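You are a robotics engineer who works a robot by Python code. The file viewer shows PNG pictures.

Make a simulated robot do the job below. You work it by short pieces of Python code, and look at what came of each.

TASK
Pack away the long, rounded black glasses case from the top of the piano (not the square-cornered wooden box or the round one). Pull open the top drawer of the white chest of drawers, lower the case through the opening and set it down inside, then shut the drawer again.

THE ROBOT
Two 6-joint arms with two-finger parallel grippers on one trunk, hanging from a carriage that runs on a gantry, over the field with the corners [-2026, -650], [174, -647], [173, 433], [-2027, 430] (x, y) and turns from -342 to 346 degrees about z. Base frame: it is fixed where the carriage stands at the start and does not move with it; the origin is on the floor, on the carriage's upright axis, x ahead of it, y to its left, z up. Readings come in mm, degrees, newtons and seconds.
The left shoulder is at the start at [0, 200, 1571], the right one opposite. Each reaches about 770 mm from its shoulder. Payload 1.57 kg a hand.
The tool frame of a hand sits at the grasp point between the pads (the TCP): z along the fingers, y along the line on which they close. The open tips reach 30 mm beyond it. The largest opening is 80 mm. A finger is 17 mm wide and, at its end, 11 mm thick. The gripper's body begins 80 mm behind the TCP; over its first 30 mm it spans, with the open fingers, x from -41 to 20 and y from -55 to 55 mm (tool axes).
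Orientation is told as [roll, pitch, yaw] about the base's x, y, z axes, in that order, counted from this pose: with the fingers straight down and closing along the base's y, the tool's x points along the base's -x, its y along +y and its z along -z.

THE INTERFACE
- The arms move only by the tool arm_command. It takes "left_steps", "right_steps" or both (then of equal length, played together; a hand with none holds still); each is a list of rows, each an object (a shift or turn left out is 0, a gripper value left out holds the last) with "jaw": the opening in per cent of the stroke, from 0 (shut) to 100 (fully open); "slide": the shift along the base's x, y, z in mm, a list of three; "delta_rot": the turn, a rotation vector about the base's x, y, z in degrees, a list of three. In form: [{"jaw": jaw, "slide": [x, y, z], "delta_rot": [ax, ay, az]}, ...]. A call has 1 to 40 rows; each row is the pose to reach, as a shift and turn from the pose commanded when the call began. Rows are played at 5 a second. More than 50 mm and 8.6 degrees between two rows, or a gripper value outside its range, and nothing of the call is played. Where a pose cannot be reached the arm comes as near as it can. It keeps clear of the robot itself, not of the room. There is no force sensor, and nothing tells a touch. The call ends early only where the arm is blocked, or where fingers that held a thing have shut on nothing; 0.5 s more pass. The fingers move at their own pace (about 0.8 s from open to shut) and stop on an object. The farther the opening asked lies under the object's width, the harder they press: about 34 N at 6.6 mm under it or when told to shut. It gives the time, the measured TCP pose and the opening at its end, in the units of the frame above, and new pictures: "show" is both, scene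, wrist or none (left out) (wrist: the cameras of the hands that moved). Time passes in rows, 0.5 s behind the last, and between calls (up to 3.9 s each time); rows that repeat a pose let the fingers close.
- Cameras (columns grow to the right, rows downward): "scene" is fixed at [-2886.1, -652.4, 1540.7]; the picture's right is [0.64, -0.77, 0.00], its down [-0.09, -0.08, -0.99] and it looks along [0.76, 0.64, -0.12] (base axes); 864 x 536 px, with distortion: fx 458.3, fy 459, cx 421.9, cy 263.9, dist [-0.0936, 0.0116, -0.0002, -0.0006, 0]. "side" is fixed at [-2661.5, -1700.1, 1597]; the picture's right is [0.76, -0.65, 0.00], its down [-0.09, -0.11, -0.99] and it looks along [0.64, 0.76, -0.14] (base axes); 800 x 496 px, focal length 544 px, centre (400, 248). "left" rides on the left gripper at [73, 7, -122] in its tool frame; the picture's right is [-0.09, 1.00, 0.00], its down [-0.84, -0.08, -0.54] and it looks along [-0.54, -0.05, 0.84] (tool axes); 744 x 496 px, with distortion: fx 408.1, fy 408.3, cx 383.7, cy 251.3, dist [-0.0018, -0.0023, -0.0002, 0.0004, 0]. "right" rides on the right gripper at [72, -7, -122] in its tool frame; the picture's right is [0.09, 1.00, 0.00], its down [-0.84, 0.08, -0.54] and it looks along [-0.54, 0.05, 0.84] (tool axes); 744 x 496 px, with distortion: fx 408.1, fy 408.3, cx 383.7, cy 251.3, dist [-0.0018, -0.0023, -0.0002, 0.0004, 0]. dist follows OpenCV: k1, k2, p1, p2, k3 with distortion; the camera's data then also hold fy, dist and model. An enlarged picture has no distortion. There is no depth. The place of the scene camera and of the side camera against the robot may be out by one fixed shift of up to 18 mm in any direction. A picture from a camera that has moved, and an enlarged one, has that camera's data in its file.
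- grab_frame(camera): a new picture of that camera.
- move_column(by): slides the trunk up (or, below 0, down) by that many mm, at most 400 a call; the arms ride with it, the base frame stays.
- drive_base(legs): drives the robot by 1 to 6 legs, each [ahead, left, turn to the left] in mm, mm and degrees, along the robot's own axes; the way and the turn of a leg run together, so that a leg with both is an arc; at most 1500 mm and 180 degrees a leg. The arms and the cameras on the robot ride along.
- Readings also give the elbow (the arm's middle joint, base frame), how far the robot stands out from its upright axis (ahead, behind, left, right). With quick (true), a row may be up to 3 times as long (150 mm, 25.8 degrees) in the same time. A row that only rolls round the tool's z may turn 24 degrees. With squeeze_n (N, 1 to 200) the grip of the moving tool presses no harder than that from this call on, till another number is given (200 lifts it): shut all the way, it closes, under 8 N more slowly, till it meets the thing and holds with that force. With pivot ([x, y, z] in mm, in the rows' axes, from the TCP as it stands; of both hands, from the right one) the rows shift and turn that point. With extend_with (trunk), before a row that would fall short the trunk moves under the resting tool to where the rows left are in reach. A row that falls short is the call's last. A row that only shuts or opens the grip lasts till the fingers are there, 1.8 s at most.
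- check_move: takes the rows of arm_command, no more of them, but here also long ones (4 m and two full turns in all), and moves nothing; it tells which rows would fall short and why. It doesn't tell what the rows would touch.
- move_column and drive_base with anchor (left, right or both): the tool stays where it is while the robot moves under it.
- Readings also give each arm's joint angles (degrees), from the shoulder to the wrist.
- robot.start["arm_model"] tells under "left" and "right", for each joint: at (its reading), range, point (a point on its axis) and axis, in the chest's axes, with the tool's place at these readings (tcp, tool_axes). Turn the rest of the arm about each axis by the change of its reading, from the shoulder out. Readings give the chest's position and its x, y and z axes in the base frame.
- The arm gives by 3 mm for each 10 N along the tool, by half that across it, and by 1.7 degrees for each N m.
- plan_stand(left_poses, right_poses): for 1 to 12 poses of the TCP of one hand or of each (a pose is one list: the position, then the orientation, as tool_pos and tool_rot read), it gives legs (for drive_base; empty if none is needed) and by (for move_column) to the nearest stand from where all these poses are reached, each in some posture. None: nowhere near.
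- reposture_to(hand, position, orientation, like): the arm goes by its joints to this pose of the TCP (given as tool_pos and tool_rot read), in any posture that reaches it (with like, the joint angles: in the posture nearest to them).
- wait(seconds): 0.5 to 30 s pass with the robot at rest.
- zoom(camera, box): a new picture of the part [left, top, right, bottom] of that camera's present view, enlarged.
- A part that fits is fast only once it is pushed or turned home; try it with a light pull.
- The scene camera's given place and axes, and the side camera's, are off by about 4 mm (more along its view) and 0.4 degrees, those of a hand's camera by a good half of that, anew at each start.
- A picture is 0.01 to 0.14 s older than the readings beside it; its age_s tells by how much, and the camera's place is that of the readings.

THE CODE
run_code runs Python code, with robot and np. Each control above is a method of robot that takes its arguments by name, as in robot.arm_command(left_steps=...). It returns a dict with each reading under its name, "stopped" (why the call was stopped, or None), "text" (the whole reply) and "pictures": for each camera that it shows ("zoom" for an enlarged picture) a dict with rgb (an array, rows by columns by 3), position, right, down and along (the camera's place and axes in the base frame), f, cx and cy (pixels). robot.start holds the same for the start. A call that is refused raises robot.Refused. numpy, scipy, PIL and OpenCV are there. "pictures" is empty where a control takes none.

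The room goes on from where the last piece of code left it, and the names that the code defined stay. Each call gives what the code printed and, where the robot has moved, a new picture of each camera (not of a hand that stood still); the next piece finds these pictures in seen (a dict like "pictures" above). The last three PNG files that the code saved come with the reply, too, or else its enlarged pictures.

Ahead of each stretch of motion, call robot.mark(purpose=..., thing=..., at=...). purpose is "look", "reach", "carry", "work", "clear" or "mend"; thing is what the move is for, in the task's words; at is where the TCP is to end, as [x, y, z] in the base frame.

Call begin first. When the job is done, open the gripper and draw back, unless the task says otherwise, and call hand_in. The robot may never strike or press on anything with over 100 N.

Request:
begin()

```text
The code runs in /workdir/runs/start0.
clock: 0.0
left_tool_pos: [229.1, 200.0, 878.2]
left_tool_rot: [-0.1, 0.0, 0.1]
left_gripper_width: 80.1
left_joint angles: [0.0, 5.4, 0.0, 47.5, 0.0, -52.8, 0.0]
left_elbow: [61.1, 198.9, 1272.4]
right_tool_pos: [174.5, -212.4, 879.2]
right_tool_rot: [0.0, 0.0, 0.1]
right_gripper_width: 80.0
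right_joint angles: [4.0, -5.8, 0.0, 60.8, 0.0, -55.0, -4.0]
right_elbow: [3.9, -199.8, 1267.9]
trunk travel left (down, up): [-570.0, 66.0]
robot x, y, heading: [-4.2, 2.4, -0.0]
stands out: [291.0, 94.0, 263.0, 267.0]
chest position: [0.5, -0.4, 1569.6]
chest axes: [[1.0, 0.0, 0.0], [0.0, 1.0, 0.0], [0.0, 0.0, 1.0]]
at 0 s; pictures: scene, right, left, side
```

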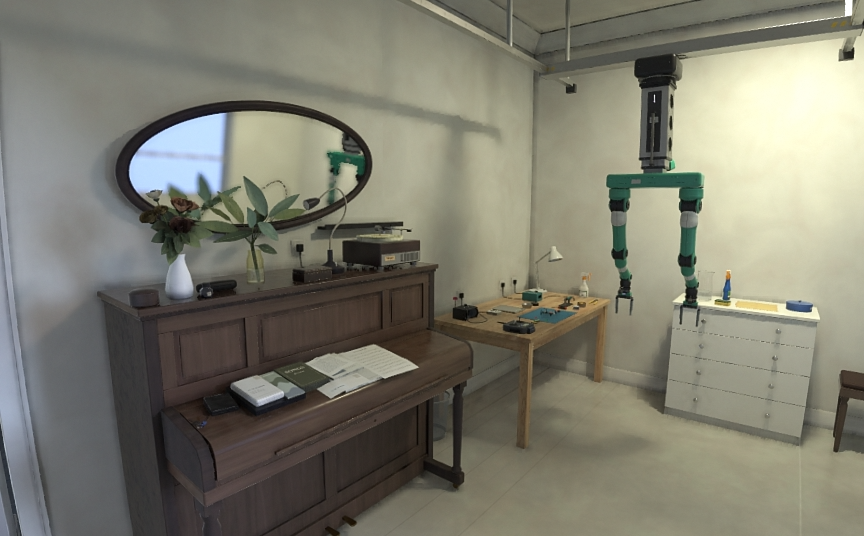

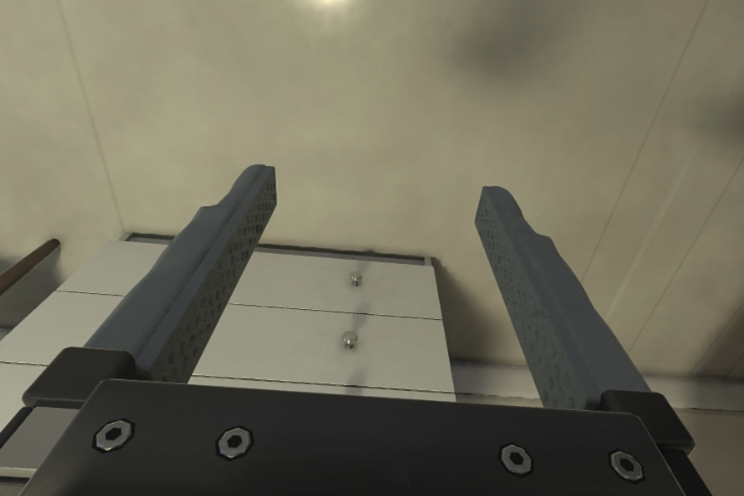

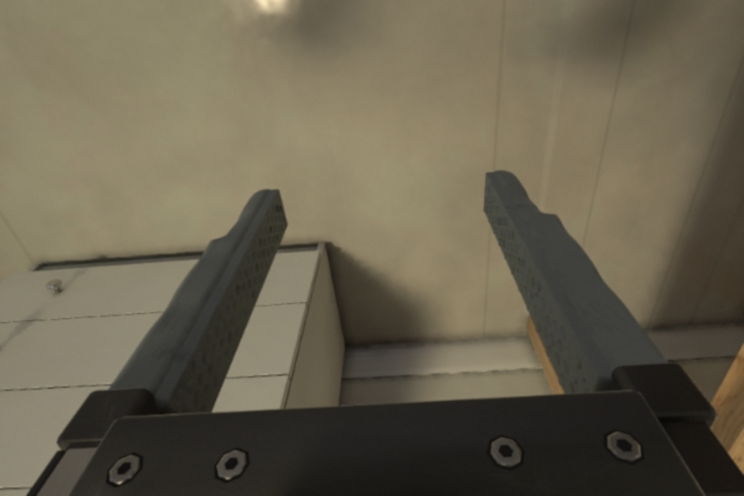

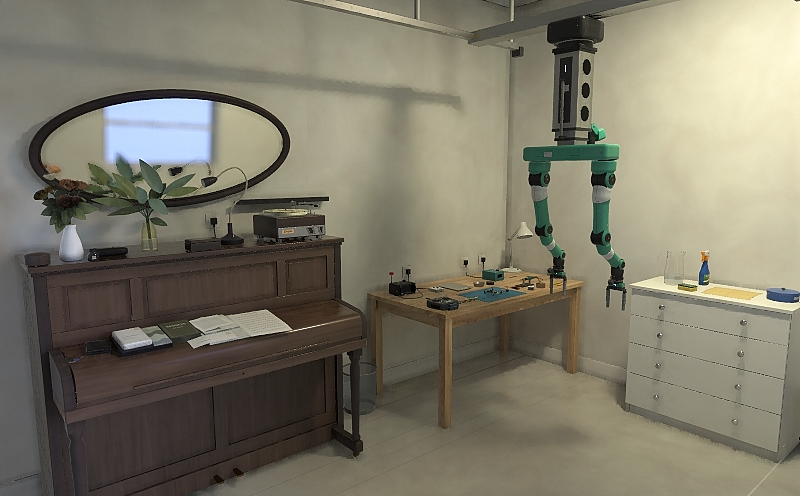

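```python
print(robot.start.keys())
print(robot.start['arm_model'])
for k,v in robot.start['pictures'].items():
    print(k,{a:b for a,b in v.items() if a!='rgb'})
z1=robot.zoom(camera='scene',box=[110,240,270,340])
z2=robot.zoom(camera='side',box=[10,210,170,310])
z3=robot.zoom(camera='side',box=[600,240,800,470])
```

```text
dict_keys(['stopped', 'text', 'clock', 'left_tool_pos', 'left_tool_rot', 'left_gripper_width', 'left_joint angles', 'left_elbow', 'right_tool_pos', 'right_tool_rot', 'right_gripper_width', 'right_joint angles', 'right_elbow', 'trunk travel left (down, up)', 'robot x, y, heading', 'stands out', 'chest position', 'chest axes', 'pictures', 'arm_model'])
{'left': {'at': [0.01, 5.39, 0.0, 47.46, -0.01, -52.85, 0.01], 'range': [[-107.0, 107.0], [-66.0, 124.0], [0.0, 0.0], [2.0, 147.0], [-164.0, 164.0], [-55.0, 115.0], [-172.0, 172.0]], 'point': [[0.0, 199.6, 95.2], [0.0, 199.6, 0.0], [8.5, 199.6, -90.4], [61.7, 199.6, -298.4], [101.5, 199.6, -370.5], [229.0, 199.6, -467.0], [229.0, 199.6, -537.0]], 'axis': [[0.0, 0.0, 1.0], [0.0002, -1.0, 0.0], [0.0, 0.0, 0.0], [0.0002, -1.0, 0.0], [-0.7971, -0.0001, 0.6038], [0.0, -1.0, -0.0001], [-0.0002, -0.0001, 1.0]], 'slides': [False, False, False, False, False, False, False], 'tcp': [229.0, 199.6, -692.0], 'tool_axes': [[-1.0, -0.0002, -0.0002], [-0.0002, 1.0, 0.0001], [0.0002, 0.0001, -1.0]]}, 'right': {'at': [3.97, -5.82, 0.0, 60.83, 0.0, -55.0, -3.97], 'range': [[-107.0, 107.0], [-66.0, 124.0], [0.0, 0.0], [2.0, 147.0], [-164.0, 164.0], [-55.0, 115.0], [-172.0, 172.0]], 'point': [[0.0, -199.6, 95.2], [0.0, -199.6, 0.0], [-9.2, -198.9, -90.4], [2.5, -199.7, -304.7], [44.9, -202.7, -375.2], [175.5, -211.8, -466.9], [175.5, -211.8, -536.9]], 'axis': [[0.0, 0.0, -1.0], [-0.0692, -0.9976, 0.0], [0.0, 0.0, 0.0], [-0.0692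, -0.9976, 0.0], [0.8173, -0.0567, -0.5735], [-0.0693, -0.9976, 0.0], [0.0001, 0.0, -1.0]], 'slides': [False, False, False, False, False, False, False], 'tcp': [175.5, -211.8, -691.9], 'tool_axes': [[-1.0, 0.0, -0.0001], [0.0, 1.0, 0.0], [0.0001, 0.0, -1.0]]}}
scene {'position': array([-2886.1,  -652.4,  1540.7]), 'right': array([ 0.642 , -0.7667,  0.    ]), 'down': array([-0.0905, -0.0757, -0.993 ]), 'along': array([ 0.7614,  0.6375, -0.118 ]), 'f': 458.3, 'cx': 421.9, 'cy': 263.9, 'fy': 459.0, 'dist': array([-0.0936,  0.0116, -0.0002, -0.0006,  0.    ]), 'model': 'radial', 'age_s': 0.025}
right {'position': array([ 102.4, -218.7, 1002.1]), 'right': array([-9.250e-02,  9.957e-01,  6.000e-04]), 'down': array([0.8369, 0.0775, 0.5418]), 'along': array([ 0.5395,  0.0506, -0.8405]), 'f': 408.1, 'cx': 383.7, 'cy': 251.3, 'fy': 408.3, 'dist': array([-0.0018, -0.0023, -0.0002,  0.0004,  0.    ]), 'model': 'radial', 'age_s': 0.036}
left {'position': array([ 154.9,  205.7, 1000.1]), 'right': array([9.060e-02, 9.959e-01, 6.000e-04]), 'down': array([ 0.837 , -0.0766,  0.5417]), 'along': array([ 0.5396, -0.0486, -0.8406]), 'f': 408.1, 'cx': 383.7, 'cy': 251.3, 'fy': 408.3, 'dist': array([-0.0018, -0.0023, -0.0002,  0.0004,  0.    ]), 'model': 'radial', 'age_s': 0.041}
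side {'position': array([-2661.5, -1700.1,  1597. ]), 'right': array([ 0.7642, -0.645 ,  0.    ]), 'down': array([-0.0891, -0.1056, -0.9904]), 'along': array([ 0.6388,  0.7569, -0.1382]), 'f': 543.9, 'cx': 400.0, 'cy': 248.0, 'age_s': 0.047}
at 0 s; pictures: 002_zoom.png, 003_zoom.png, 004_zoom.png
```

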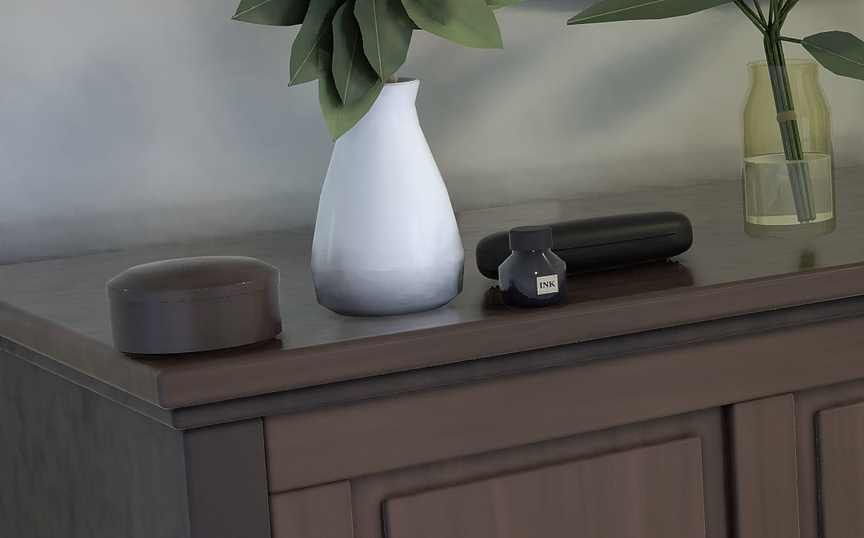

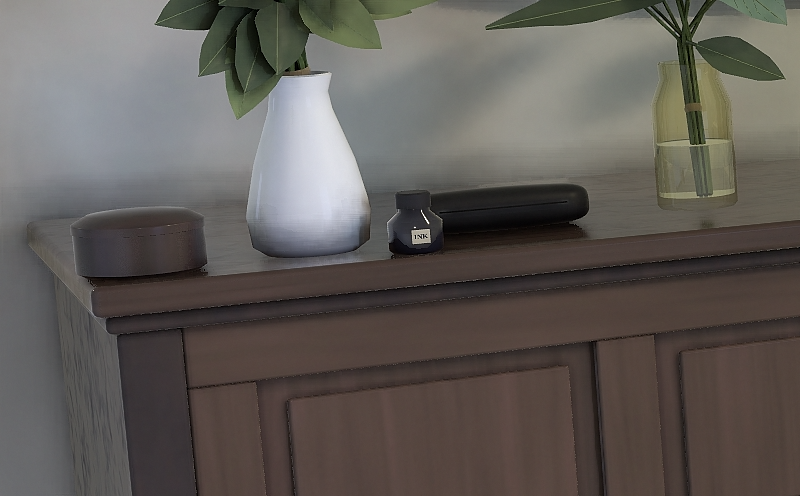

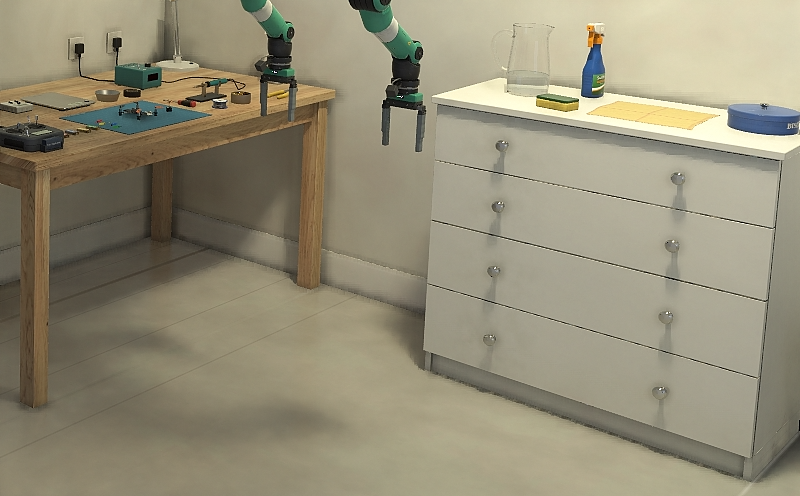

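```python
import cv2
from PIL import Image
def P(r): return r['pictures']['zoom']
for z in (z1,z2,z3): print({a:b for a,b in P(z).items() if a!='rgb'})
def ray(c,u,v):
    if 'dist' in c and c['dist'] is not None:
        K=np.array([[c['f'],0,c['cx']],[0,c.get('fy',c['f']),c['cy']],[0,0,1.]])
        x,y=cv2.undistortPointsIter(np.array([[[u,v]]],float),K,np.array(c['dist'],float),None,None,(3,50,1e-9))[0,0]
    else:
        x=(u-c['cx'])/c['f']; y=(v-c['cy'])/c.get('fy',c['f'])
    d=x*np.array(c['right'])+y*np.array(c['down'])+np.array(c['along'])
    return np.array(c['position'],float),d/np.linalg.norm(d)
def tri(*obs):
    A=np.zeros((3,3));b=np.zeros(3);rs=[ray(*o) for o in obs]
    for o,d in rs:
        M=np.eye(3)-np.outer(d,d);A+=M;b+=M@o
    p=np.linalg.solve(A,b)
    return p.round(1),[round(float(np.linalg.norm(np.cross(p-o,d))),1) for o,d in rs]
def onplane(c,u,v,val,ax=2):
    o,d=ray(c,u,v);return (o+d*(val-o[ax])/d[ax]).round(1)
def proj(c,p):
    q=np.array(p,float)-c['position'];x,y,z=q@c['right'],q@c['down'],q@c['along']
    x/=z;y/=z
    if 'dist' in c and c['dist'] is not None:
        k1,k2,p1,p2,k3=c['dist'];r=x*x+y*y;s=1+k1*r+k2*r*r+k3*r**3
        x,y=x*s+2*p1*x*y+p2*(r+2*x*x),y*s+p1*(r+2*y*y)+2*p2*x*y
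    return np.array([c['cx']+c['f']*x,c['cy']+c.get('fy',c['f'])*y])
z4=robot.zoom(camera='scene',box=[650,260,850,384])
z5=robot.zoom(camera='side',box=[620,250,800,362])
z6=robot.zoom(camera='scene',box=[90,150,350,340])
```

```text
{'position': array([-2886.1,  -652.4,  1540.7]), 'right': array([ 0.642 , -0.7667,  0.    ]), 'down': array([-0.0905, -0.0757, -0.993 ]), 'along': array([ 0.7614,  0.6375, -0.118 ]), 'f': 2283.2, 'cx': 1628.2, 'cy': 132.1, 'age_s': 0.025}
{'position': array([-2661.5, -1700.1,  1597. ]), 'right': array([ 0.7642, -0.645 ,  0.    ]), 'down': array([-0.0891, -0.1056, -0.9904]), 'along': array([ 0.6388,  0.7569, -0.1382]), 'f': 2697.8, 'cx': 1937.6, 'cy': 188.5, 'age_s': 0.047}
{'position': array([-2661.5, -1700.1,  1597. ]), 'right': array([ 0.7642, -0.645 ,  0.    ]), 'down': array([-0.0891, -0.1056, -0.9904]), 'along': array([ 0.6388,  0.7569, -0.1382]), 'f': 1173.0, 'cx': -62.6, 'cy': 17.3, 'age_s': 0.047}
at 0 s; pictures: 005_zoom.png, 006_zoom.png, 007_zoom.png
```

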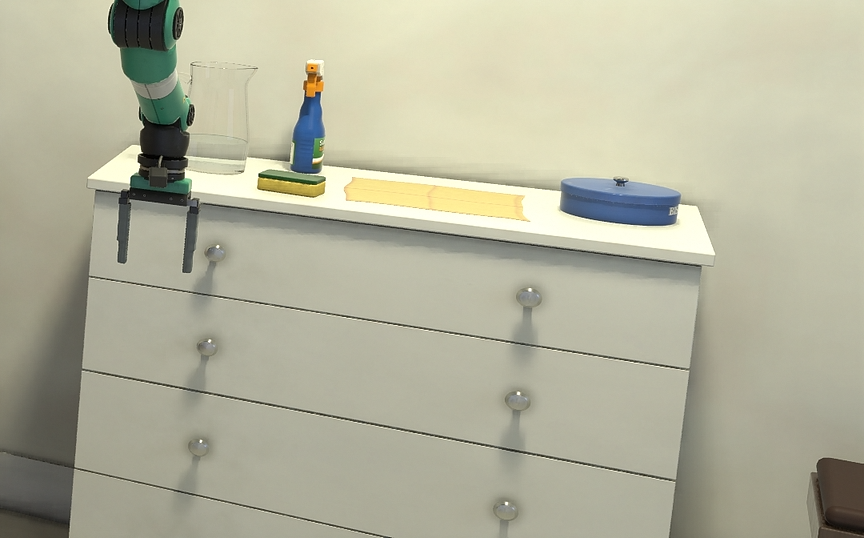

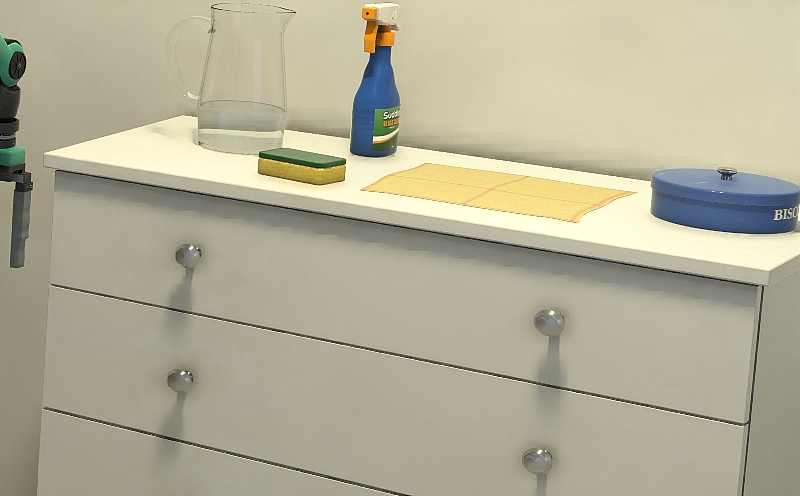

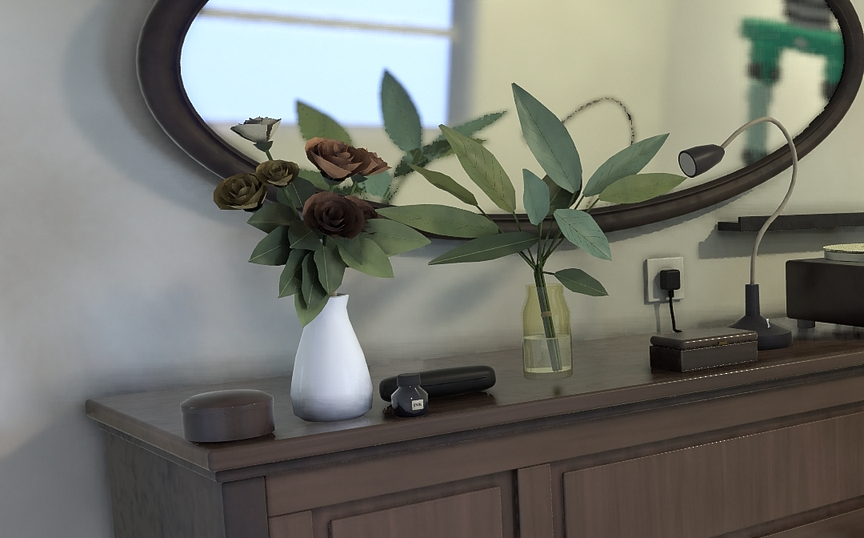

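```python
A,B=P(z4),P(z5)
S=robot.start['pictures']
print('knobL',tri((A,215,253),(B,188,255)))
print('knobR',tri((A,528.5,297),(B,549,322.5)))
print('knob2L',tri((A,206.5,346.5),(B,179.5,380.5)))
print('knob2R',tri((A,517.5,400),(B,537.5,460.5)))
print('top FL',tri((A,87.5,179),(B,44,154)))
print('top FR',tri((A,714.5,255),(B,770,272)))
print('top BL',tri((A,135,145),(B,184,116)))
print('dr1 BL',tri((A,89.5,276.5),(B,50,285)))
print('dr1 BR',tri((A,688.5,369),(B,745,425)))
print('dr1 TR',tri((A,700,266),(B,758,287)))
print('dr1 TL',tri((A,95,191),(B,56,171)))
print('knob3L',tri((A,198.5,447),(P(z3),493,271),(S['right'],349,339)))
print('knob4L',tri((P(z3),489,340),(S['right'],355,278)))
print('knob4R',tri((P(z3),660,392),(S['left'],54,286)))
A,B=P(z1),P(z2)
print('ink top',tri((A,530.5,229),(B,413,192)))
print('ink label',tri((A,547,285),(B,420.5,237)))
print('piano FL',tri((A,161,377),(B,94,288)))
print('vase top',tri((A,391,80),(B,302,73)))
print('case R end',tri((A,692,234),(B,589,202)))
print('bottle top',tri((A,782,63),(B,689,63)))
print('round top',tri((A,194,262),(B,138,211)))
z7=robot.zoom(camera='side',box=[10,140,230,280])
z8=robot.zoom(camera='scene',box=[180,265,260,315])
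z9=robot.zoom(camera='side',box=[70,230,150,280])
```

```text
knobL (array([ 713. , -227.9,  767.4]), [5.4, 5.4])
knobR (array([ 709.8, -680.7,  766.7]), [4.1, 4.1])
knob2L (array([ 719.4, -225.2,  584.3]), [6.3, 6.3])
knob2R (array([ 715.8, -679.9,  584.5]), [4.1, 4.1])
top FL (array([718.5,  -8.5, 877.2]), [6.4, 6.4])
top FR (array([ 719.5, -903.1,  874.4]), [3.7, 3.7])
top BL (array([1147.5,  -17.3,  883.2]), [7.6, 7.6])
dr1 BL (array([737.4, -20.1, 679.6]), [7.3, 7.3])
dr1 BR (array([ 739.7, -889.1,  677.9]), [3.3, 3.3])
dr1 TR (array([ 736.4, -888.8,  850.4]), [3.8, 3.8])
dr1 TL (array([735. , -19.9, 851.8]), [6.8, 6.8])
knob3L (array([ 711.8, -228.9,  392.1]), [5.5, 6.0, 5.0])
knob4L (array([ 717.2, -230.6,  174.1]), [3.7, 3.7])
knob4R (array([ 709.7, -684.2,  179.7]), [0.2, 0.2])
ink top (array([-2173.1,   942.2,  1277.2]), [8.9, 8.9])
ink label (array([-2173.6,   921.6,  1240. ]), [9.0, 9.0])
piano FL (array([-2411. ,   924. ,  1219.1]), [6.3, 6.3])
vase top (array([-2245.3,   973.8,  1384.2]), [9.5, 9.5])
case R end (array([-2012.9,  1025.2,  1244.5]), [9.1, 9.1])
bottle top (array([-1906.5,  1067.4,  1366.8]), [10.2, 10.2])
round top (array([-2370.2,   980.6,  1275.5]), [9.6, 9.6])
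at 0 s; pictures: 008_zoom.png, 009_zoom.png, 010_zoom.png
```

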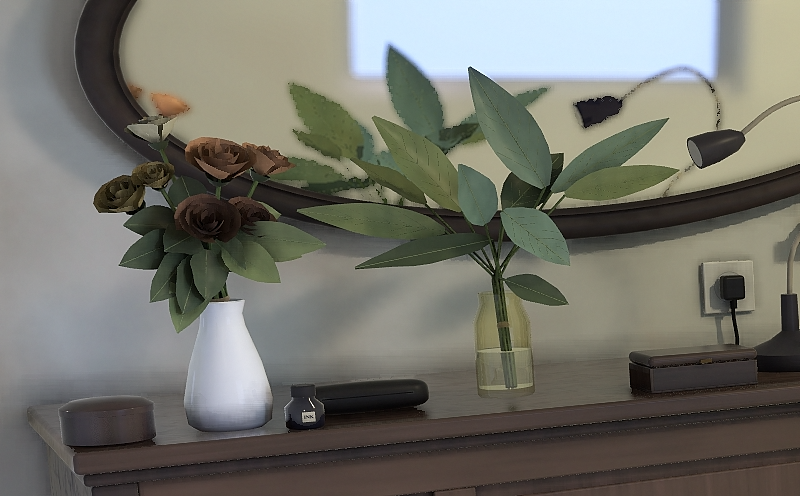

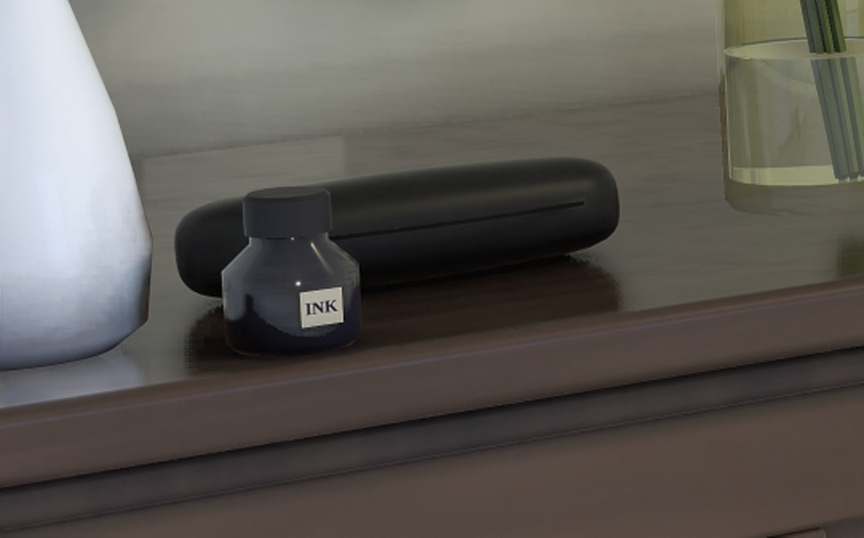

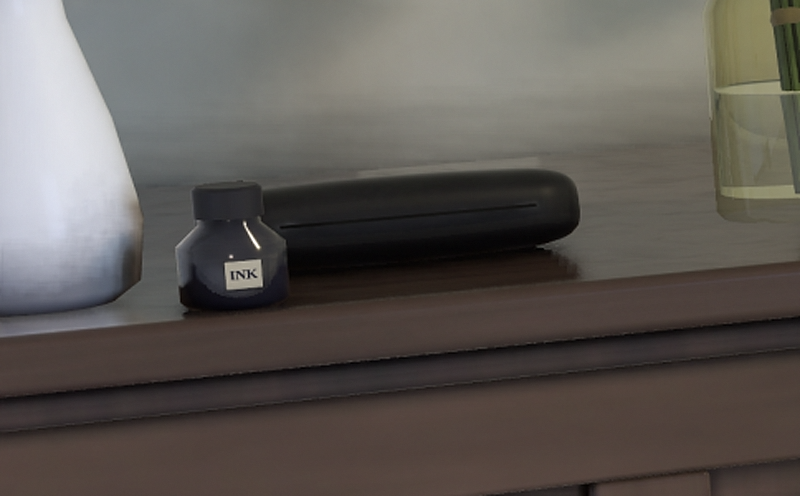

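```python
A,B=P(z6),P(z7)
L={'long leaf tip':((375,210),(298,210)),'long leaf base':((499,230),(445,231)),'dark leaf tip':((428,264),(355,268)),'dark leaf base':((538,238),(489,240)),'rose leaf R':((431,241),(326,245)),'rose leaf low':((393,277),(280,282)),'blue front':((611,260),(570,265)),'small R':((608,294),(568,303)),'top':((513,83),(470,67)),'upleft':((440,125),(373,116)),'leftmid':((410,165),(352,159)),'rose R':((390,167),(291,165)),'dark rose':((333,213),(208,216)),'big rose':((338,157),(220,157)),'centre leaf':((523,168),(458,163)),'lamp':((687,164),(694,152)),'low rose leaf':((303,328),(178,333)),'piano BL':((86,402),(28,408))}
leaf={}
for k,(a,b) in L.items():
    leaf[k]=tri((A,*a),(B,*b))[0];print(k,tri((A,*a),(B,*b)))
A,B=P(z8),P(z9)
print('seam R',tri((A,584,203),(B,538,205)))
from scipy.spatial.transform import Rotation as Rot
from scipy.optimize import least_squares
AM=robot.start['arm_model']
def fk(h,q,full=False):
    m=AM[h];R=np.eye(3);t=np.zeros(3);pts=[]
    for i in range(7):
        p=np.array(m['point'][i]);pts.append(R@p+t)
        a=np.array(m['axis'][i])
        if np.linalg.norm(a)<.5: continue
        Ri=Rot.from_rotvec(a/np.linalg.norm(a)*np.radians(q[i]-m['at'][i])).as_matrix()
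        t=t+R@(p-Ri@p);R=R@Ri
    pos=R@np.array(m['tcp'])+t;Rt=R@np.array(m['tool_axes']).T
    return (pos,Rt,pts) if full else (pos,Rt)
R0=np.diag([-1.,1,-1])
def rpy2R(r): return Rot.from_euler('xyz',r,degrees=True).as_matrix()@R0
def R2rpy(R): return Rot.from_matrix(R@R0.T).as_euler('xyz',degrees=True)
def Rz(a): return Rot.from_euler('z',a,degrees=True).as_matrix()
IDX=[0,1,3,4,5,6]
def ik(h,p,R,stand,q0):
    # stand = x,y,heading,chest z
    Rb=Rz(stand[2]);pc=Rb.T@(np.array(p,float)-[stand[0],stand[1],stand[3]]);Rc=Rb.T@R
    rg=np.array(AM[h]['range'])[IDX]
    def f(x):
        q=np.zeros(7);q[IDX]=x;pp,RR=fk(h,q)
        return np.r_[pp-pc,Rot.from_matrix(RR@Rc.T).as_rotvec()*300]
    s=least_squares(f,np.clip(np.array(q0,float)[IDX],rg[:,0]+.01,rg[:,1]-.01),bounds=(rg[:,0],rg[:,1]),max_nfev=60)
    q=np.zeros(7);q[IDX]=s.x
    return q.round(1),round(float(np.linalg.norm(s.fun)),1)
za=robot.zoom(camera='side',box=[500,170,660,320])
zb=robot.zoom(camera='scene',box=[590,215,730,335])
```

```text
long leaf tip (array([-2137.8,  1090.1,  1485.1]), [10.0, 10.0])
long leaf base (array([-1969. ,  1074.9,  1452.5]), [10.1, 10.1])
dark leaf tip (array([-2082. ,  1063.7,  1409.3]), [9.7, 9.7])
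dark leaf base (array([-1920.9,  1051.9,  1439.6]), [10.0, 10.0])
rose leaf R (array([-2141.1,   925.3,  1448.6]), [9.6, 9.6])
rose leaf low (array([-2193.7,   921.8,  1406.2]), [9.0, 9.0])
blue front (array([-1835.7,   995. ,  1405.1]), [9.8, 9.8])
small R (array([-1838.6,  1002.6,  1353.1]), [9.6, 9.6])
top (array([-1918. ,  1105.9,  1669.5]), [10.5, 10.5])
upleft (array([-2046.4,  1077.7,  1603.5]), [9.5, 9.5])
leftmid (array([-2059.2,  1149. ,  1547.5]), [9.9, 9.9])
rose R (array([-2162.5,   980.3,  1543.9]), [9.1, 9.1])
dark rose (array([-2265.2,   907.6,  1488.2]), [9.2, 9.2])
big rose (array([-2244.7,   933.1,  1555.4]), [9.0, 9.0])
centre leaf (array([-1966.6,  1002.4,  1543.3]), [9.6, 9.6])
lamp (array([-1629.6,  1080.6,  1552. ]), [9.6, 9.6])
low rose leaf (array([-2301.3,   926.6,  1351.7]), [8.6, 8.6])
piano BL (array([-2412.6,  1400.2,  1219.8]), [9.8, 9.8])
seam R (array([-2034.4,  1008.9,  1249. ]), [9.5, 9.5])
at 0 s; pictures: 011_zoom.png, 012_zoom.png
```

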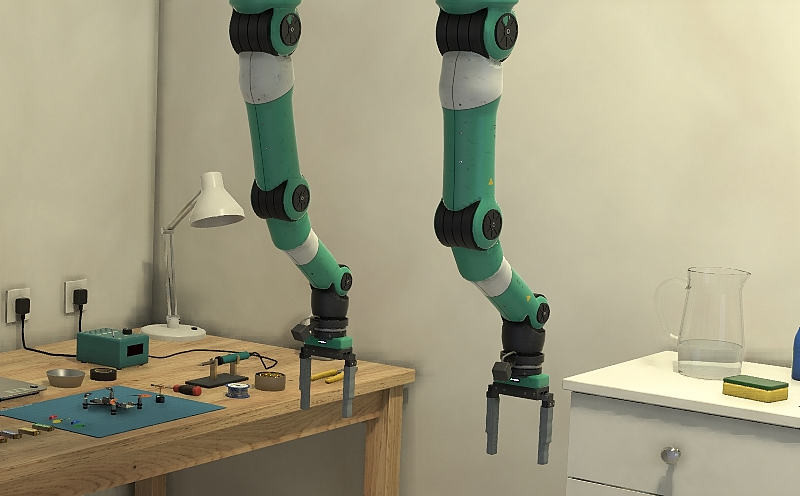

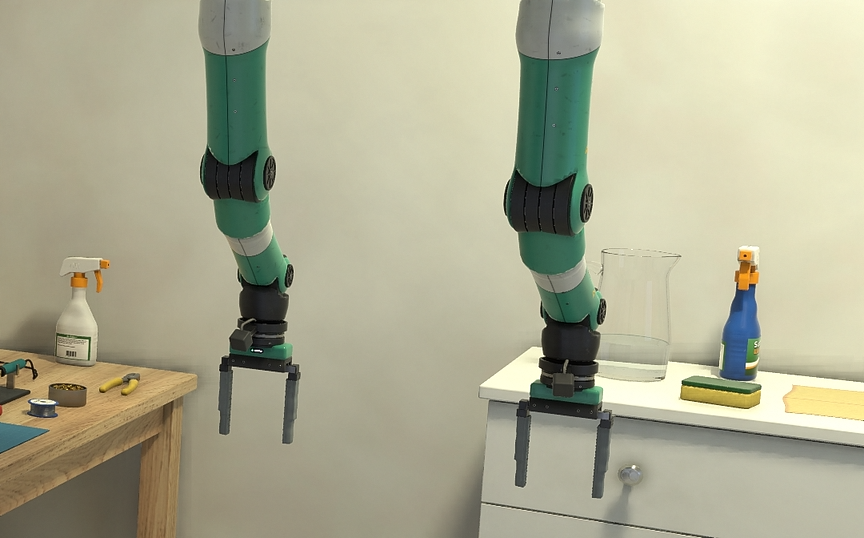

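```python
known=[]  # (cam name, cam, uv, xyz)
tips=[(229.1,245.5,848.2),(229.1,154.5,848.2),(174.5,-166.9,849.2),(174.5,-257.9,849.2)]
for t,a,b in zip(tips,[(305.5,410),(347.5,417.5),(491.5,454.5),(543,464)],[(223,435),(287.5,443.5),(520,487),(597.5,498)]):
    known+= [('side',P(za),a,t),('scene',P(zb),b,t)]
    print(proj(P(za),t)-a,proj(P(zb),t)-b)
pairs=[]
for k,(a,b) in L.items():
    if 'tip' in k or k in('rose leaf R','rose leaf low','blue front','small R','top','upleft','leftmid','lamp'): pairs.append([('scene',P(z6),a),('side',P(z7),b)])
for a,b in [((215,253),(188,255)),((528.5,297),(549,322.5)),((206.5,346.5),(179.5,380.5)),((517.5,400),(537.5,460.5)),((87.5,179),(44,154)),((714.5,255),(770,272))]:
    pairs.append([('scene',P(z4),a),('side',P(z5),b)])
pairs.append([('scene',P(z1),(547,285)),('side',P(z2),(420.5,237))])
pairs.append([('scene',P(z4),(198.5,447)),('side',P(z3),(493,271)),('right',S['right'],(349,339))])
pairs.append([('side',P(z3),(489,340)),('right',S['right'],(355,278))])
pairs.append([('side',P(z3),(660,392)),('left',S['left'],(54,286))])
def corr(n,c,x=None):
    x=CAL if x is None else x
    if n not in('scene','side'): return c
    o=3 if n=='scene' else 9
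    d=dict(c);R=Rot.from_rotvec(np.radians(x[o+3:o+6])).as_matrix()
    d['position']=c['position']+x[:3]+x[o:o+3]
    for k in('right','down','along'): d[k]=R@c[k]
    return d
def calib():
    global CAL
    p0=np.array([tri(*[(c,*uv) for n,c,uv in pr])[0] for pr in pairs]).ravel()
    def f(x):
        r=[x[:3]/10,x[3:6]/4,x[6:9]/.3,x[9:12]/4,x[12:15]/.3]
        for n,c,uv,t in known: r.append((proj(corr(n,c,x),t)-uv)/1.5)
        for i,pr in enumerate(pairs):
            for n,c,uv in pr: r.append((proj(corr(n,c,x),x[15+3*i:18+3*i])-uv)/(1.2 if n in('scene','side') else c['f']*.006))
        return np.concatenate(r)
    s=least_squares(f,np.r_[np.zeros(15),p0]);CAL=s.x[:15];print(CAL.round(2),np.sqrt(np.mean(s.fun**2)))
    return s.x[15:].reshape(-1,3).round(1)
print(calib())
def T2(za_,a,zb_,b): return tri((corr('scene',P(za_)),*a),(corr('side',P(zb_)),*b))
for k,(a,b) in L.items():
    leaf[k]=T2(z6,a,z7,b)[0];print(k,T2(z6,a,z7,b))
for k,a,b in [('ink top',(530.5,229),(413,192)),('piano FL',(161,377),(94,288)),('vase top',(391,80),(302,73)),('case R',(692,234),(589,202)),('bottle',(782,63),(689,63))]: print(k,T2(z1,a,z2,b))
```

```text
[ 0.64661859 -5.70099656] [2.34841459 2.5357186 ]
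[ 0.41920729 -5.04101067] [0.57442738 2.86757665]
[ 2.39176392 -5.94224871] [3.12981638 0.38677132]
[ 1.78877999 -5.32612631] [2.01531312 0.3144699 ]
[-0.26 -3.02  2.93  0.79  0.75 -1.23 -0.26  0.01  0.05 -0.83 -1.23  1.7
  0.18 -0.02 -0.01] 0.2661538090177381
[[-2135.   1099.2  1488.3]
 [-2081.   1066.5  1412.6]
 [-2139.7   929.3  1452. ]
 [-2193.5   922.2  1409.7]
 [-1834.1   997.8  1408.3]
 [-1838.1  1002.8  1356.5]
 [-1910.1  1125.2  1674.2]
 [-2040.9  1093.3  1607.5]
 [-2054.7  1162.7  1551. ]
 [-1623.8  1090.6  1555.7]
 [  712.2  -230.4   772.2]
 [  709.1  -683.2   771.7]
 [  714.7  -228.9   589.9]
 [  710.7  -683.1   590.7]
 [  720.6   -10.    881.2]
 [  721.6  -905.3   878.8]
 [-2176.8   911.1  1245. ]
 [  708.   -230.4   396.8]
 [  709.4  -231.4   186. ]
 [  711.3  -683.2   186.1]]
long leaf tip (array([-2135.2,  1098.6,  1488.3]), [0.2, 0.2])
long leaf base (array([-1966.7,  1080.3,  1455.7]), [0.2, 0.2])
dark leaf tip (array([-2081.2,  1066. ,  1412.6]), [0.1, 0.1])
dark leaf base (array([-1918.9,  1056.3,  1442.8]), [0.3, 0.3])
rose leaf R (array([-2139.9,   928.7,  1452. ]), [0.4, 0.4])
rose leaf low (array([-2193.6,   921.8,  1409.6]), [0.2, 0.2])
blue front (array([-1834.3,   997.2,  1408.3]), [0.2, 0.2])
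small R (array([-1838.3,  1002.3,  1356.5]), [0.0, 0.0])
top (array([-1910.5,  1124. ,  1674.1]), [0.7, 0.7])
upleft (array([-2041. ,  1092.8,  1607.4]), [0.2, 0.2])
leftmid (array([-2054.8,  1162.2,  1550.9]), [0.2, 0.2])
rose R (array([-2159.2,   990.9,  1547.4]), [0.3, 0.3])
dark rose (array([-2263.6,   913.8,  1491.5]), [0.0, 0.0])
big rose (array([-2241.5,   944.8,  1559.1]), [0.2, 0.2])
centre leaf (array([-1962.6,  1011.9,  1546.8]), [0.1, 0.1])
lamp (array([-1624. ,  1090.1,  1555.5]), [0.3, 0.3])
low rose leaf (array([-2302.7,   921.1,  1355.6]), [0.6, 0.6])
piano BL (array([-2416.3,  1378.8,  1225.7]), [1.0, 1.0])
ink top (array([-2175.7,   933.6,  1281.7]), [0.3, 0.3])
piano FL (array([-2415.5,   901.8,  1226.1]), [2.5, 2.5])
vase top (array([-2245.7,   972.5,  1387.7]), [0.1, 0.1])
case R (array([-2015.6,  1017.4,  1248.8]), [0.5, 0.5])
bottle (array([-1905.9,  1068.1,  1370. ]), [0.4, 0.4])
at 0 s; pictures: none, as the robot has not moved
```

```python
zc=robot.zoom(camera='side',box=[700,295,790,351])
zd=robot.zoom(camera='right',box=[290,255,420,365])
st=(160,-457,0,1200)
for h,y in(('left',-230.4),('right',-683.2)):
    for x in (620,700,460,400):
        print(h,x,ik(h,[x,y,773],rpy2R([0,-80,0]),st,[0,20,0,40,0,20,0]))
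c=corr('scene',P(z8));d=corr('side',P(z9))
for z in (1244,1248,1252):
    print(z,onplane(c,176,245,z),onplane(c,619,205,z),'seam',onplane(c,584,203,z),onplane(c,335,236,z),onplane(d,538,205,z),onplane(d,282,226,z))
print(T2(z8,(584,203),z9,(538,205)))
```

```text
left 620 (array([  6.5,  -3. ,   0. ,  80.4, -68.9,   6.8,  67.6]), 0.0)
left 700 (array([  4.9,  13.9,   0. ,  58.8, -33.5,   8.7,  32.3]), 0.0)
left 460 (array([ 19.1, -30.9,   0. , 101.2, -64.8,  20.8,  59.9]), 0.0)
left 400 (array([ 55.9, -39.1,   0. , 103.5, -84.3,  55. ,  65.7]), 0.0)
right 620 (array([  6.4,  -3. ,   0. ,  80.4, -68.3,   6.7,  67. ]), 0.0)
right 700 (array([  4.8,  13.9,   0. ,  58.8, -32.9,   8.7,  31.8]), 0.0)
right 460 (array([ 18.7, -30.9,   0. , 101.2, -64.3,  20.5,  59.4]), 0.0)
right 400 (array([ 55.2, -39.1,   0. , 103.5, -83.9,  54.4,  65.5]), 0.0)
1244 [-2152.2  1077.5  1244. ] [-2003.1  1040.3  1244. ] seam [-2009.6  1054.7  1244. ] [-2105.8  1053.2  1244. ] [-2020.3  1073.5  1244. ] [-2128.5  1075.8  1244. ]
1248 [-2162.   1054.3  1248. ] [-2015.   1017.6  1248. ] seam [-2021.3  1031.8  1248. ] [-2116.2  1030.3  1248. ] [-2027.5  1042.4  1248. ] [-2134.5  1044.7  1248. ]
1252 [-2171.8  1031.1  1252. ] [-2026.8   994.8  1252. ] seam [-2033.1  1008.9  1252. ] [-2126.7  1007.4  1252. ] [-2034.7  1011.4  1252. ] [-2140.5  1013.6  1252. ]
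(array([-2037. ,  1001.2,  1253.3]), [0.0, 0.0])
at 0 s; pictures: 013_zoom.png, 014_zoom.png
```

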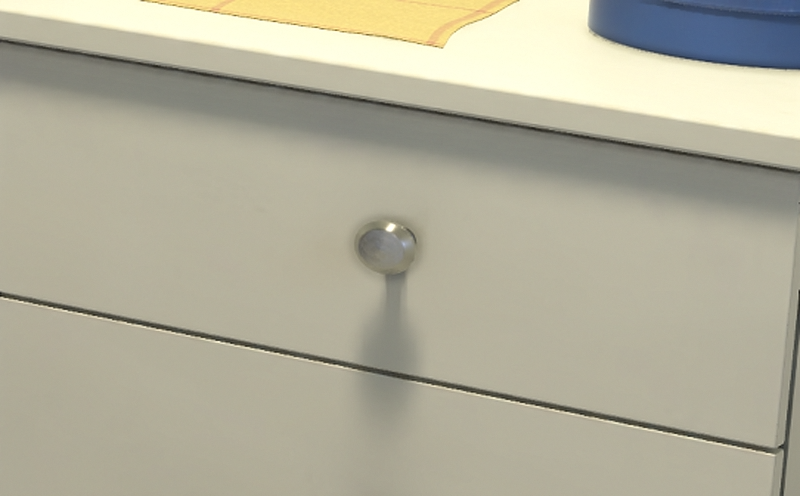

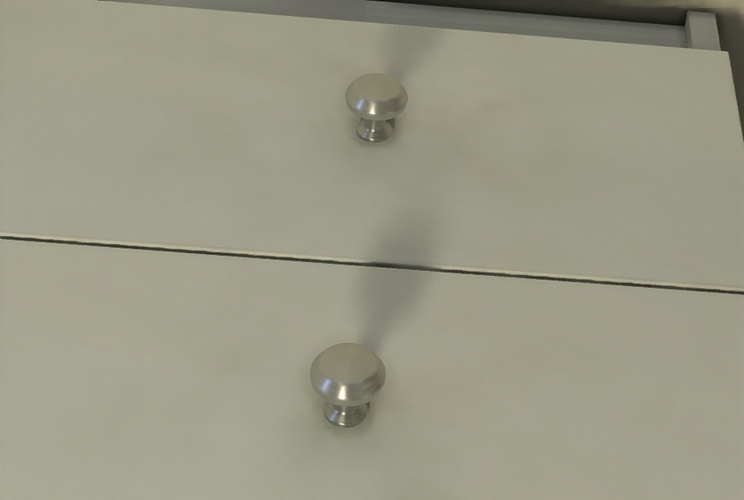

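```python
def show(r):
    global last
    last=r
    print('stopped:',r['stopped'])
    for k in ('clock','left_tool_pos','left_tool_rot','left_gripper_width','left_joint angles','right_tool_pos','right_tool_rot','right_gripper_width','right_joint angles','chest position','robot x, y, heading','trunk travel left (down, up)','stands out'): print(' ',k,r.get(k))
robot.mark(purpose='reach',thing='top drawer of the white chest of drawers',at=[700,-683,772])
r=robot.drive_base(legs=[[155,-457,0]]);print(r['text'])
r=robot.move_column(by=-390);show(r)
```

```text
clock: 3.0
left_tool_pos: [383.1, -261.8, 877.4]
left_tool_rot: [0.0, -0.1, 0.4]
left_gripper_width: 80.1
left_joint angles: [0.0, 5.4, 0.0, 47.4, 0.0, -52.9, 0.0]
left_elbow: [218.1, -263.1, 1272.4]
right_tool_pos: [332.3, -673.7, 879.1]
right_tool_rot: [0.0, 0.0, 0.2]
right_gripper_width: 80.0
right_joint angles: [4.0, -5.8, 0.0, 60.8, 0.0, -55.0, -4.0]
right_elbow: [160.4, -658.9, 1265.5]
trunk travel left (down, up): [-570.0, 66.0]
robot x, y, heading: [155.2, -461.8, 0.3]
stands out: [291.0, 94.0, 263.0, 267.0]
chest position: [155.1, -463.8, 1570.6]
chest axes: [[1.0, 0.0062, 0.0], [-0.0062, 1.0, 0.0001], [0.0, -0.0001, 1.0]]
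stopped: None
  clock 8.2
  left_tool_pos [382.6, -262.8, 489.5]
  left_tool_rot [0.0, -0.1, 0.4]
  left_gripper_width 80.1
  left_joint angles [0.0, 5.3, 0.0, 47.9, 0.0, -53.2, 0.0]
  right_tool_pos [332.1, -673.5, 491.3]
  right_tool_rot [0.0, 0.0, 0.3]
  right_gripper_width 80.0
  right_joint angles [3.9, -5.9, 0.0, 61.2, 0.0, -55.3, -3.9]
  chest position [155.9, -462.4, 1180.3]
  robot x, y, heading [155.4, -462.2, 0.3]
  trunk travel left (down, up) [-180.0, 456.0]
  stands out [291.0, 94.0, 263.0, 267.0]
at 8 s; pictures: scene, right, left, side
```

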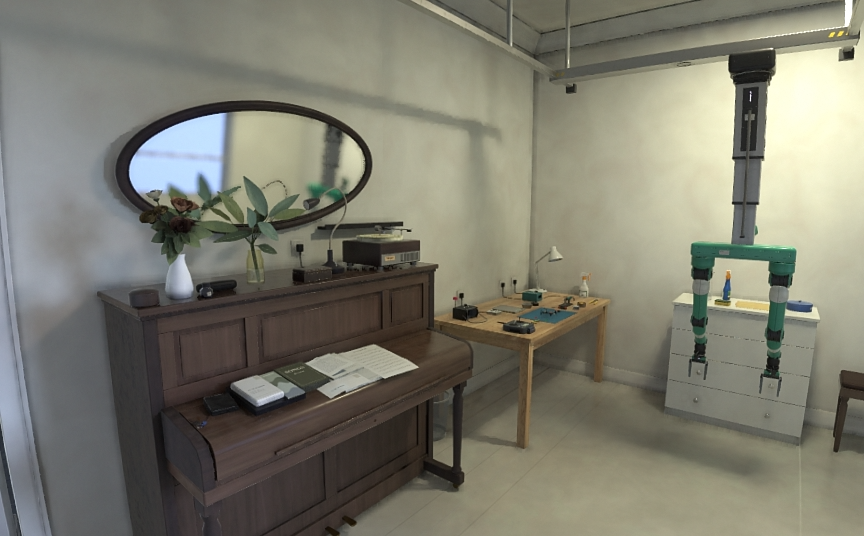

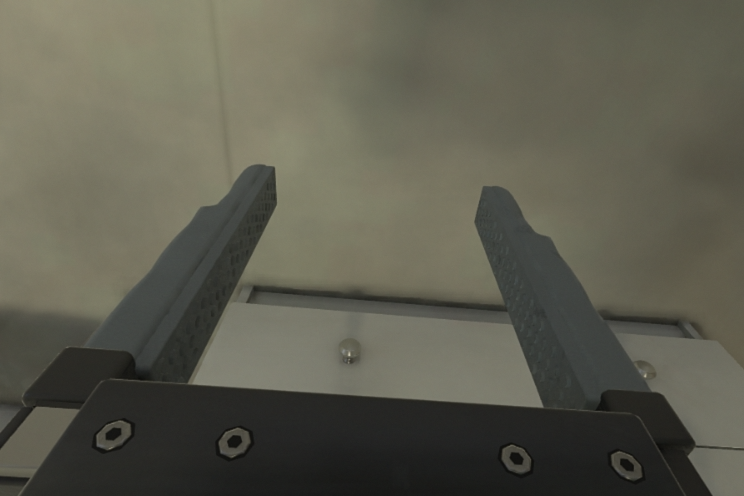

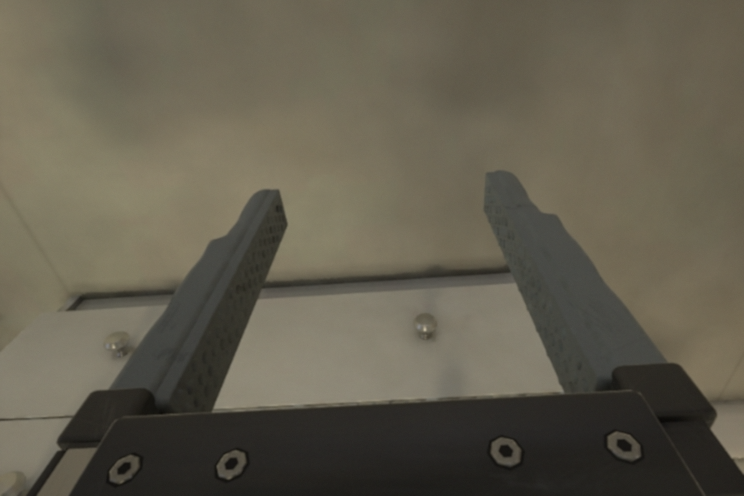

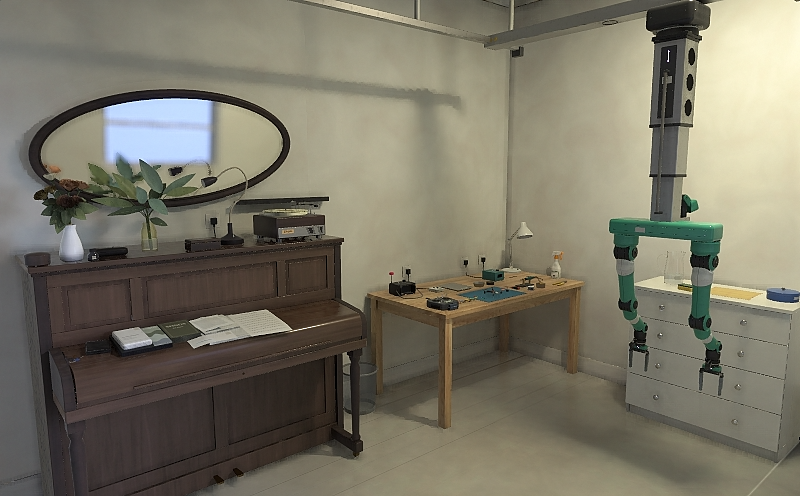

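```python
s1=dict(seen)
print('k4R',tri((s1['right'],349,349),(s1['left'],117,342),(S['left'],54,286),(corr('side',P(z3)),660,392)))
print('k4L',tri((s1['left'],426,324),(S['right'],355,278),(corr('side',P(z3)),489,340)))
def stand(r=None):
    r=r or last;c=r['chest position'];return (c[0],c[1],r['robot x, y, heading'][2],c[2])
def cur(h): return np.array(last[h+'_tool_pos'],float),rpy2R(last[h+'_tool_rot'])
def fkw(h,q,st=None):
    st=st or stand();p,R=fk(h,q);Rb=Rz(st[2]);return Rb@p+[st[0],st[1],st[3]],Rb@R
def rows(h,poses,base=None):
    p0,Rr=base or cur(h);out=[]
    for ps in poses:
        d={'slide':[round(float(v),2) for v in ps[0]-p0],'delta_rot':[round(float(v),3) for v in Rot.from_matrix(ps[1]@Rr.T).as_rotvec(degrees=True)]}
        if len(ps)>2 and ps[2] is not None: d['jaw']=round(float(ps[2]),1)
        out.append(d)
    return out
def ease(n,a=.25):
    t=np.arange(1,n+1)/n;v=1/(1-a)
    return np.where(t<a,v*t*t/(2*a),np.where(t>1-a,1-v*(1-t)**2/(2*a),v*(t-a/2)))
def steps(h,poses):
    ps=[cur(h)]+list(poses)
    return round(max(np.linalg.norm(a[0]-b[0]) for a,b in zip(ps,ps[1:])),1),round(max(np.degrees(Rot.from_matrix(a[1]@b[1].T).magnitude()) for a,b in zip(ps,ps[1:])),1)
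RH=rpy2R([0,-90,0])
KN={'left':np.array([711,-230.4,772.]),'right':np.array([711,-683.2,772.])}
pl={}
for h in KN:
    q0=np.array(last[h+'_joint angles']);tp=KN[h]+[-75,0,0]
    q1,e=ik(h,tp,RH,stand(),[0,10,0,60,0,20,0]);print(q1,e)
    ps=[]
    for s in ease(16):
        q=q0+(q1-q0)*s;w=np.clip((s-.75)/.25,0,1)
        q[4]=q1[4]*w;q[6]=q0[6]+(q1[6]+q1[4]-q0[6])*s-q[4]
        ps.append((*fkw(h,q),100-25*s))
    pl[h]=ps;print(steps(h,ps))
r=robot.check_move(left_steps=rows('left',pl['left']),right_steps=rows('right',pl['right']));print(r['text'])
```

```text
k4R (array([ 711.7, -684.2,  183.1]), [4.4, 3.3, 3.7, 4.0])
k4L (array([ 710.5, -230.9,  185.6]), [1.8, 2.6, 0.9])
[  6.9   2.4   0.   68.9 -21.6  20.   20.4] 0.0
(np.float64(35.6), np.float64(7.6))
[  5.1   1.8   0.   69.6 -14.7  19.2  13.9] 0.0
(np.float64(37.8), np.float64(7.6))
every row is in reach
at 8 s; pictures: scene, side
```

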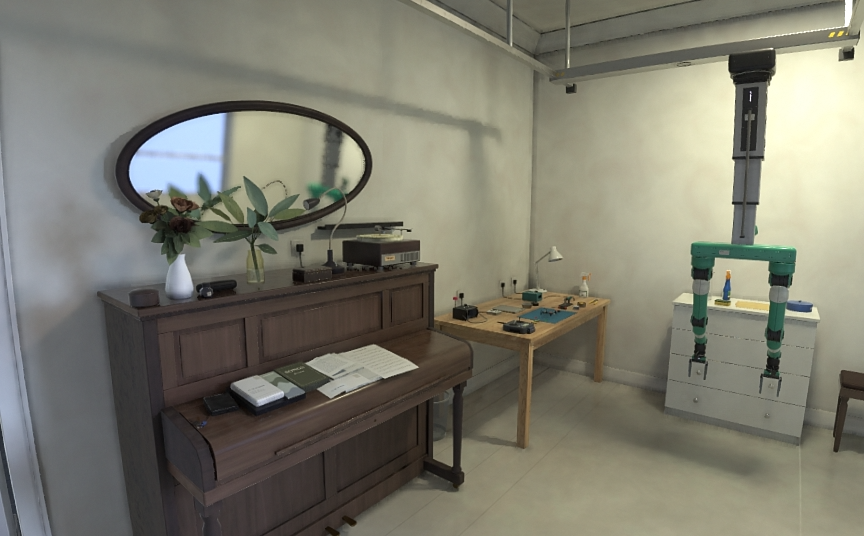

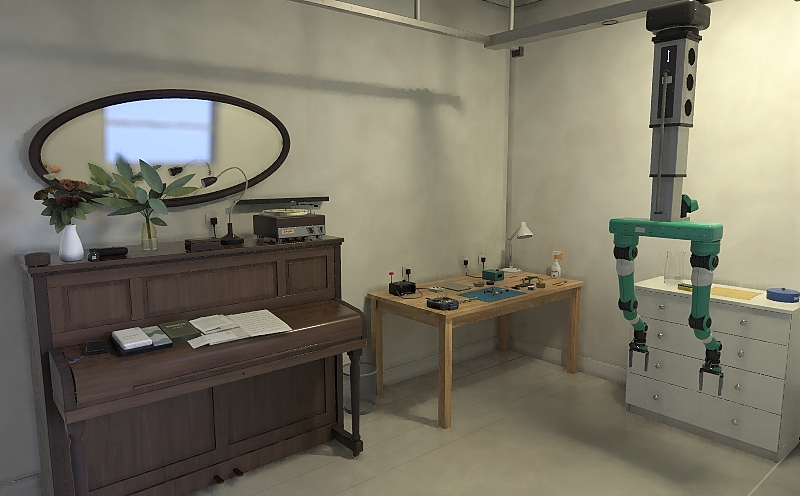

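```python
robot.mark(purpose='reach',thing='knobs of the top drawer',at=[636,-683,772])
r=robot.arm_command(left_steps=rows('left',pl['left']),right_steps=rows('right',pl['right']));show(r)
```

```text
stopped: None
  clock 11.2
  left_tool_pos [610.0, -218.3, 662.8]
  left_tool_rot [2.5, -65.7, 2.8]
  left_gripper_width 65.2
  left_joint angles [5.3, 3.3, 0.0, 63.1, 4.5, -0.7, -5.7]
  right_tool_pos [600.7, -697.2, 671.0]
  right_tool_rot [-3.7, -67.7, -0.4]
  right_gripper_width 65.1
  right_joint angles [4.8, 0.1, 0.0, 67.0, 0.4, 0.7, -2.0]
  chest position [155.8, -462.4, 1180.4]
  robot x, y, heading [155.4, -462.2, 0.3]
  trunk travel left (down, up) [-180.0, 456.0]
  stands out [490.0, 94.0, 288.0, 284.0]
at 11 s; pictures: scene, right, left, side
```

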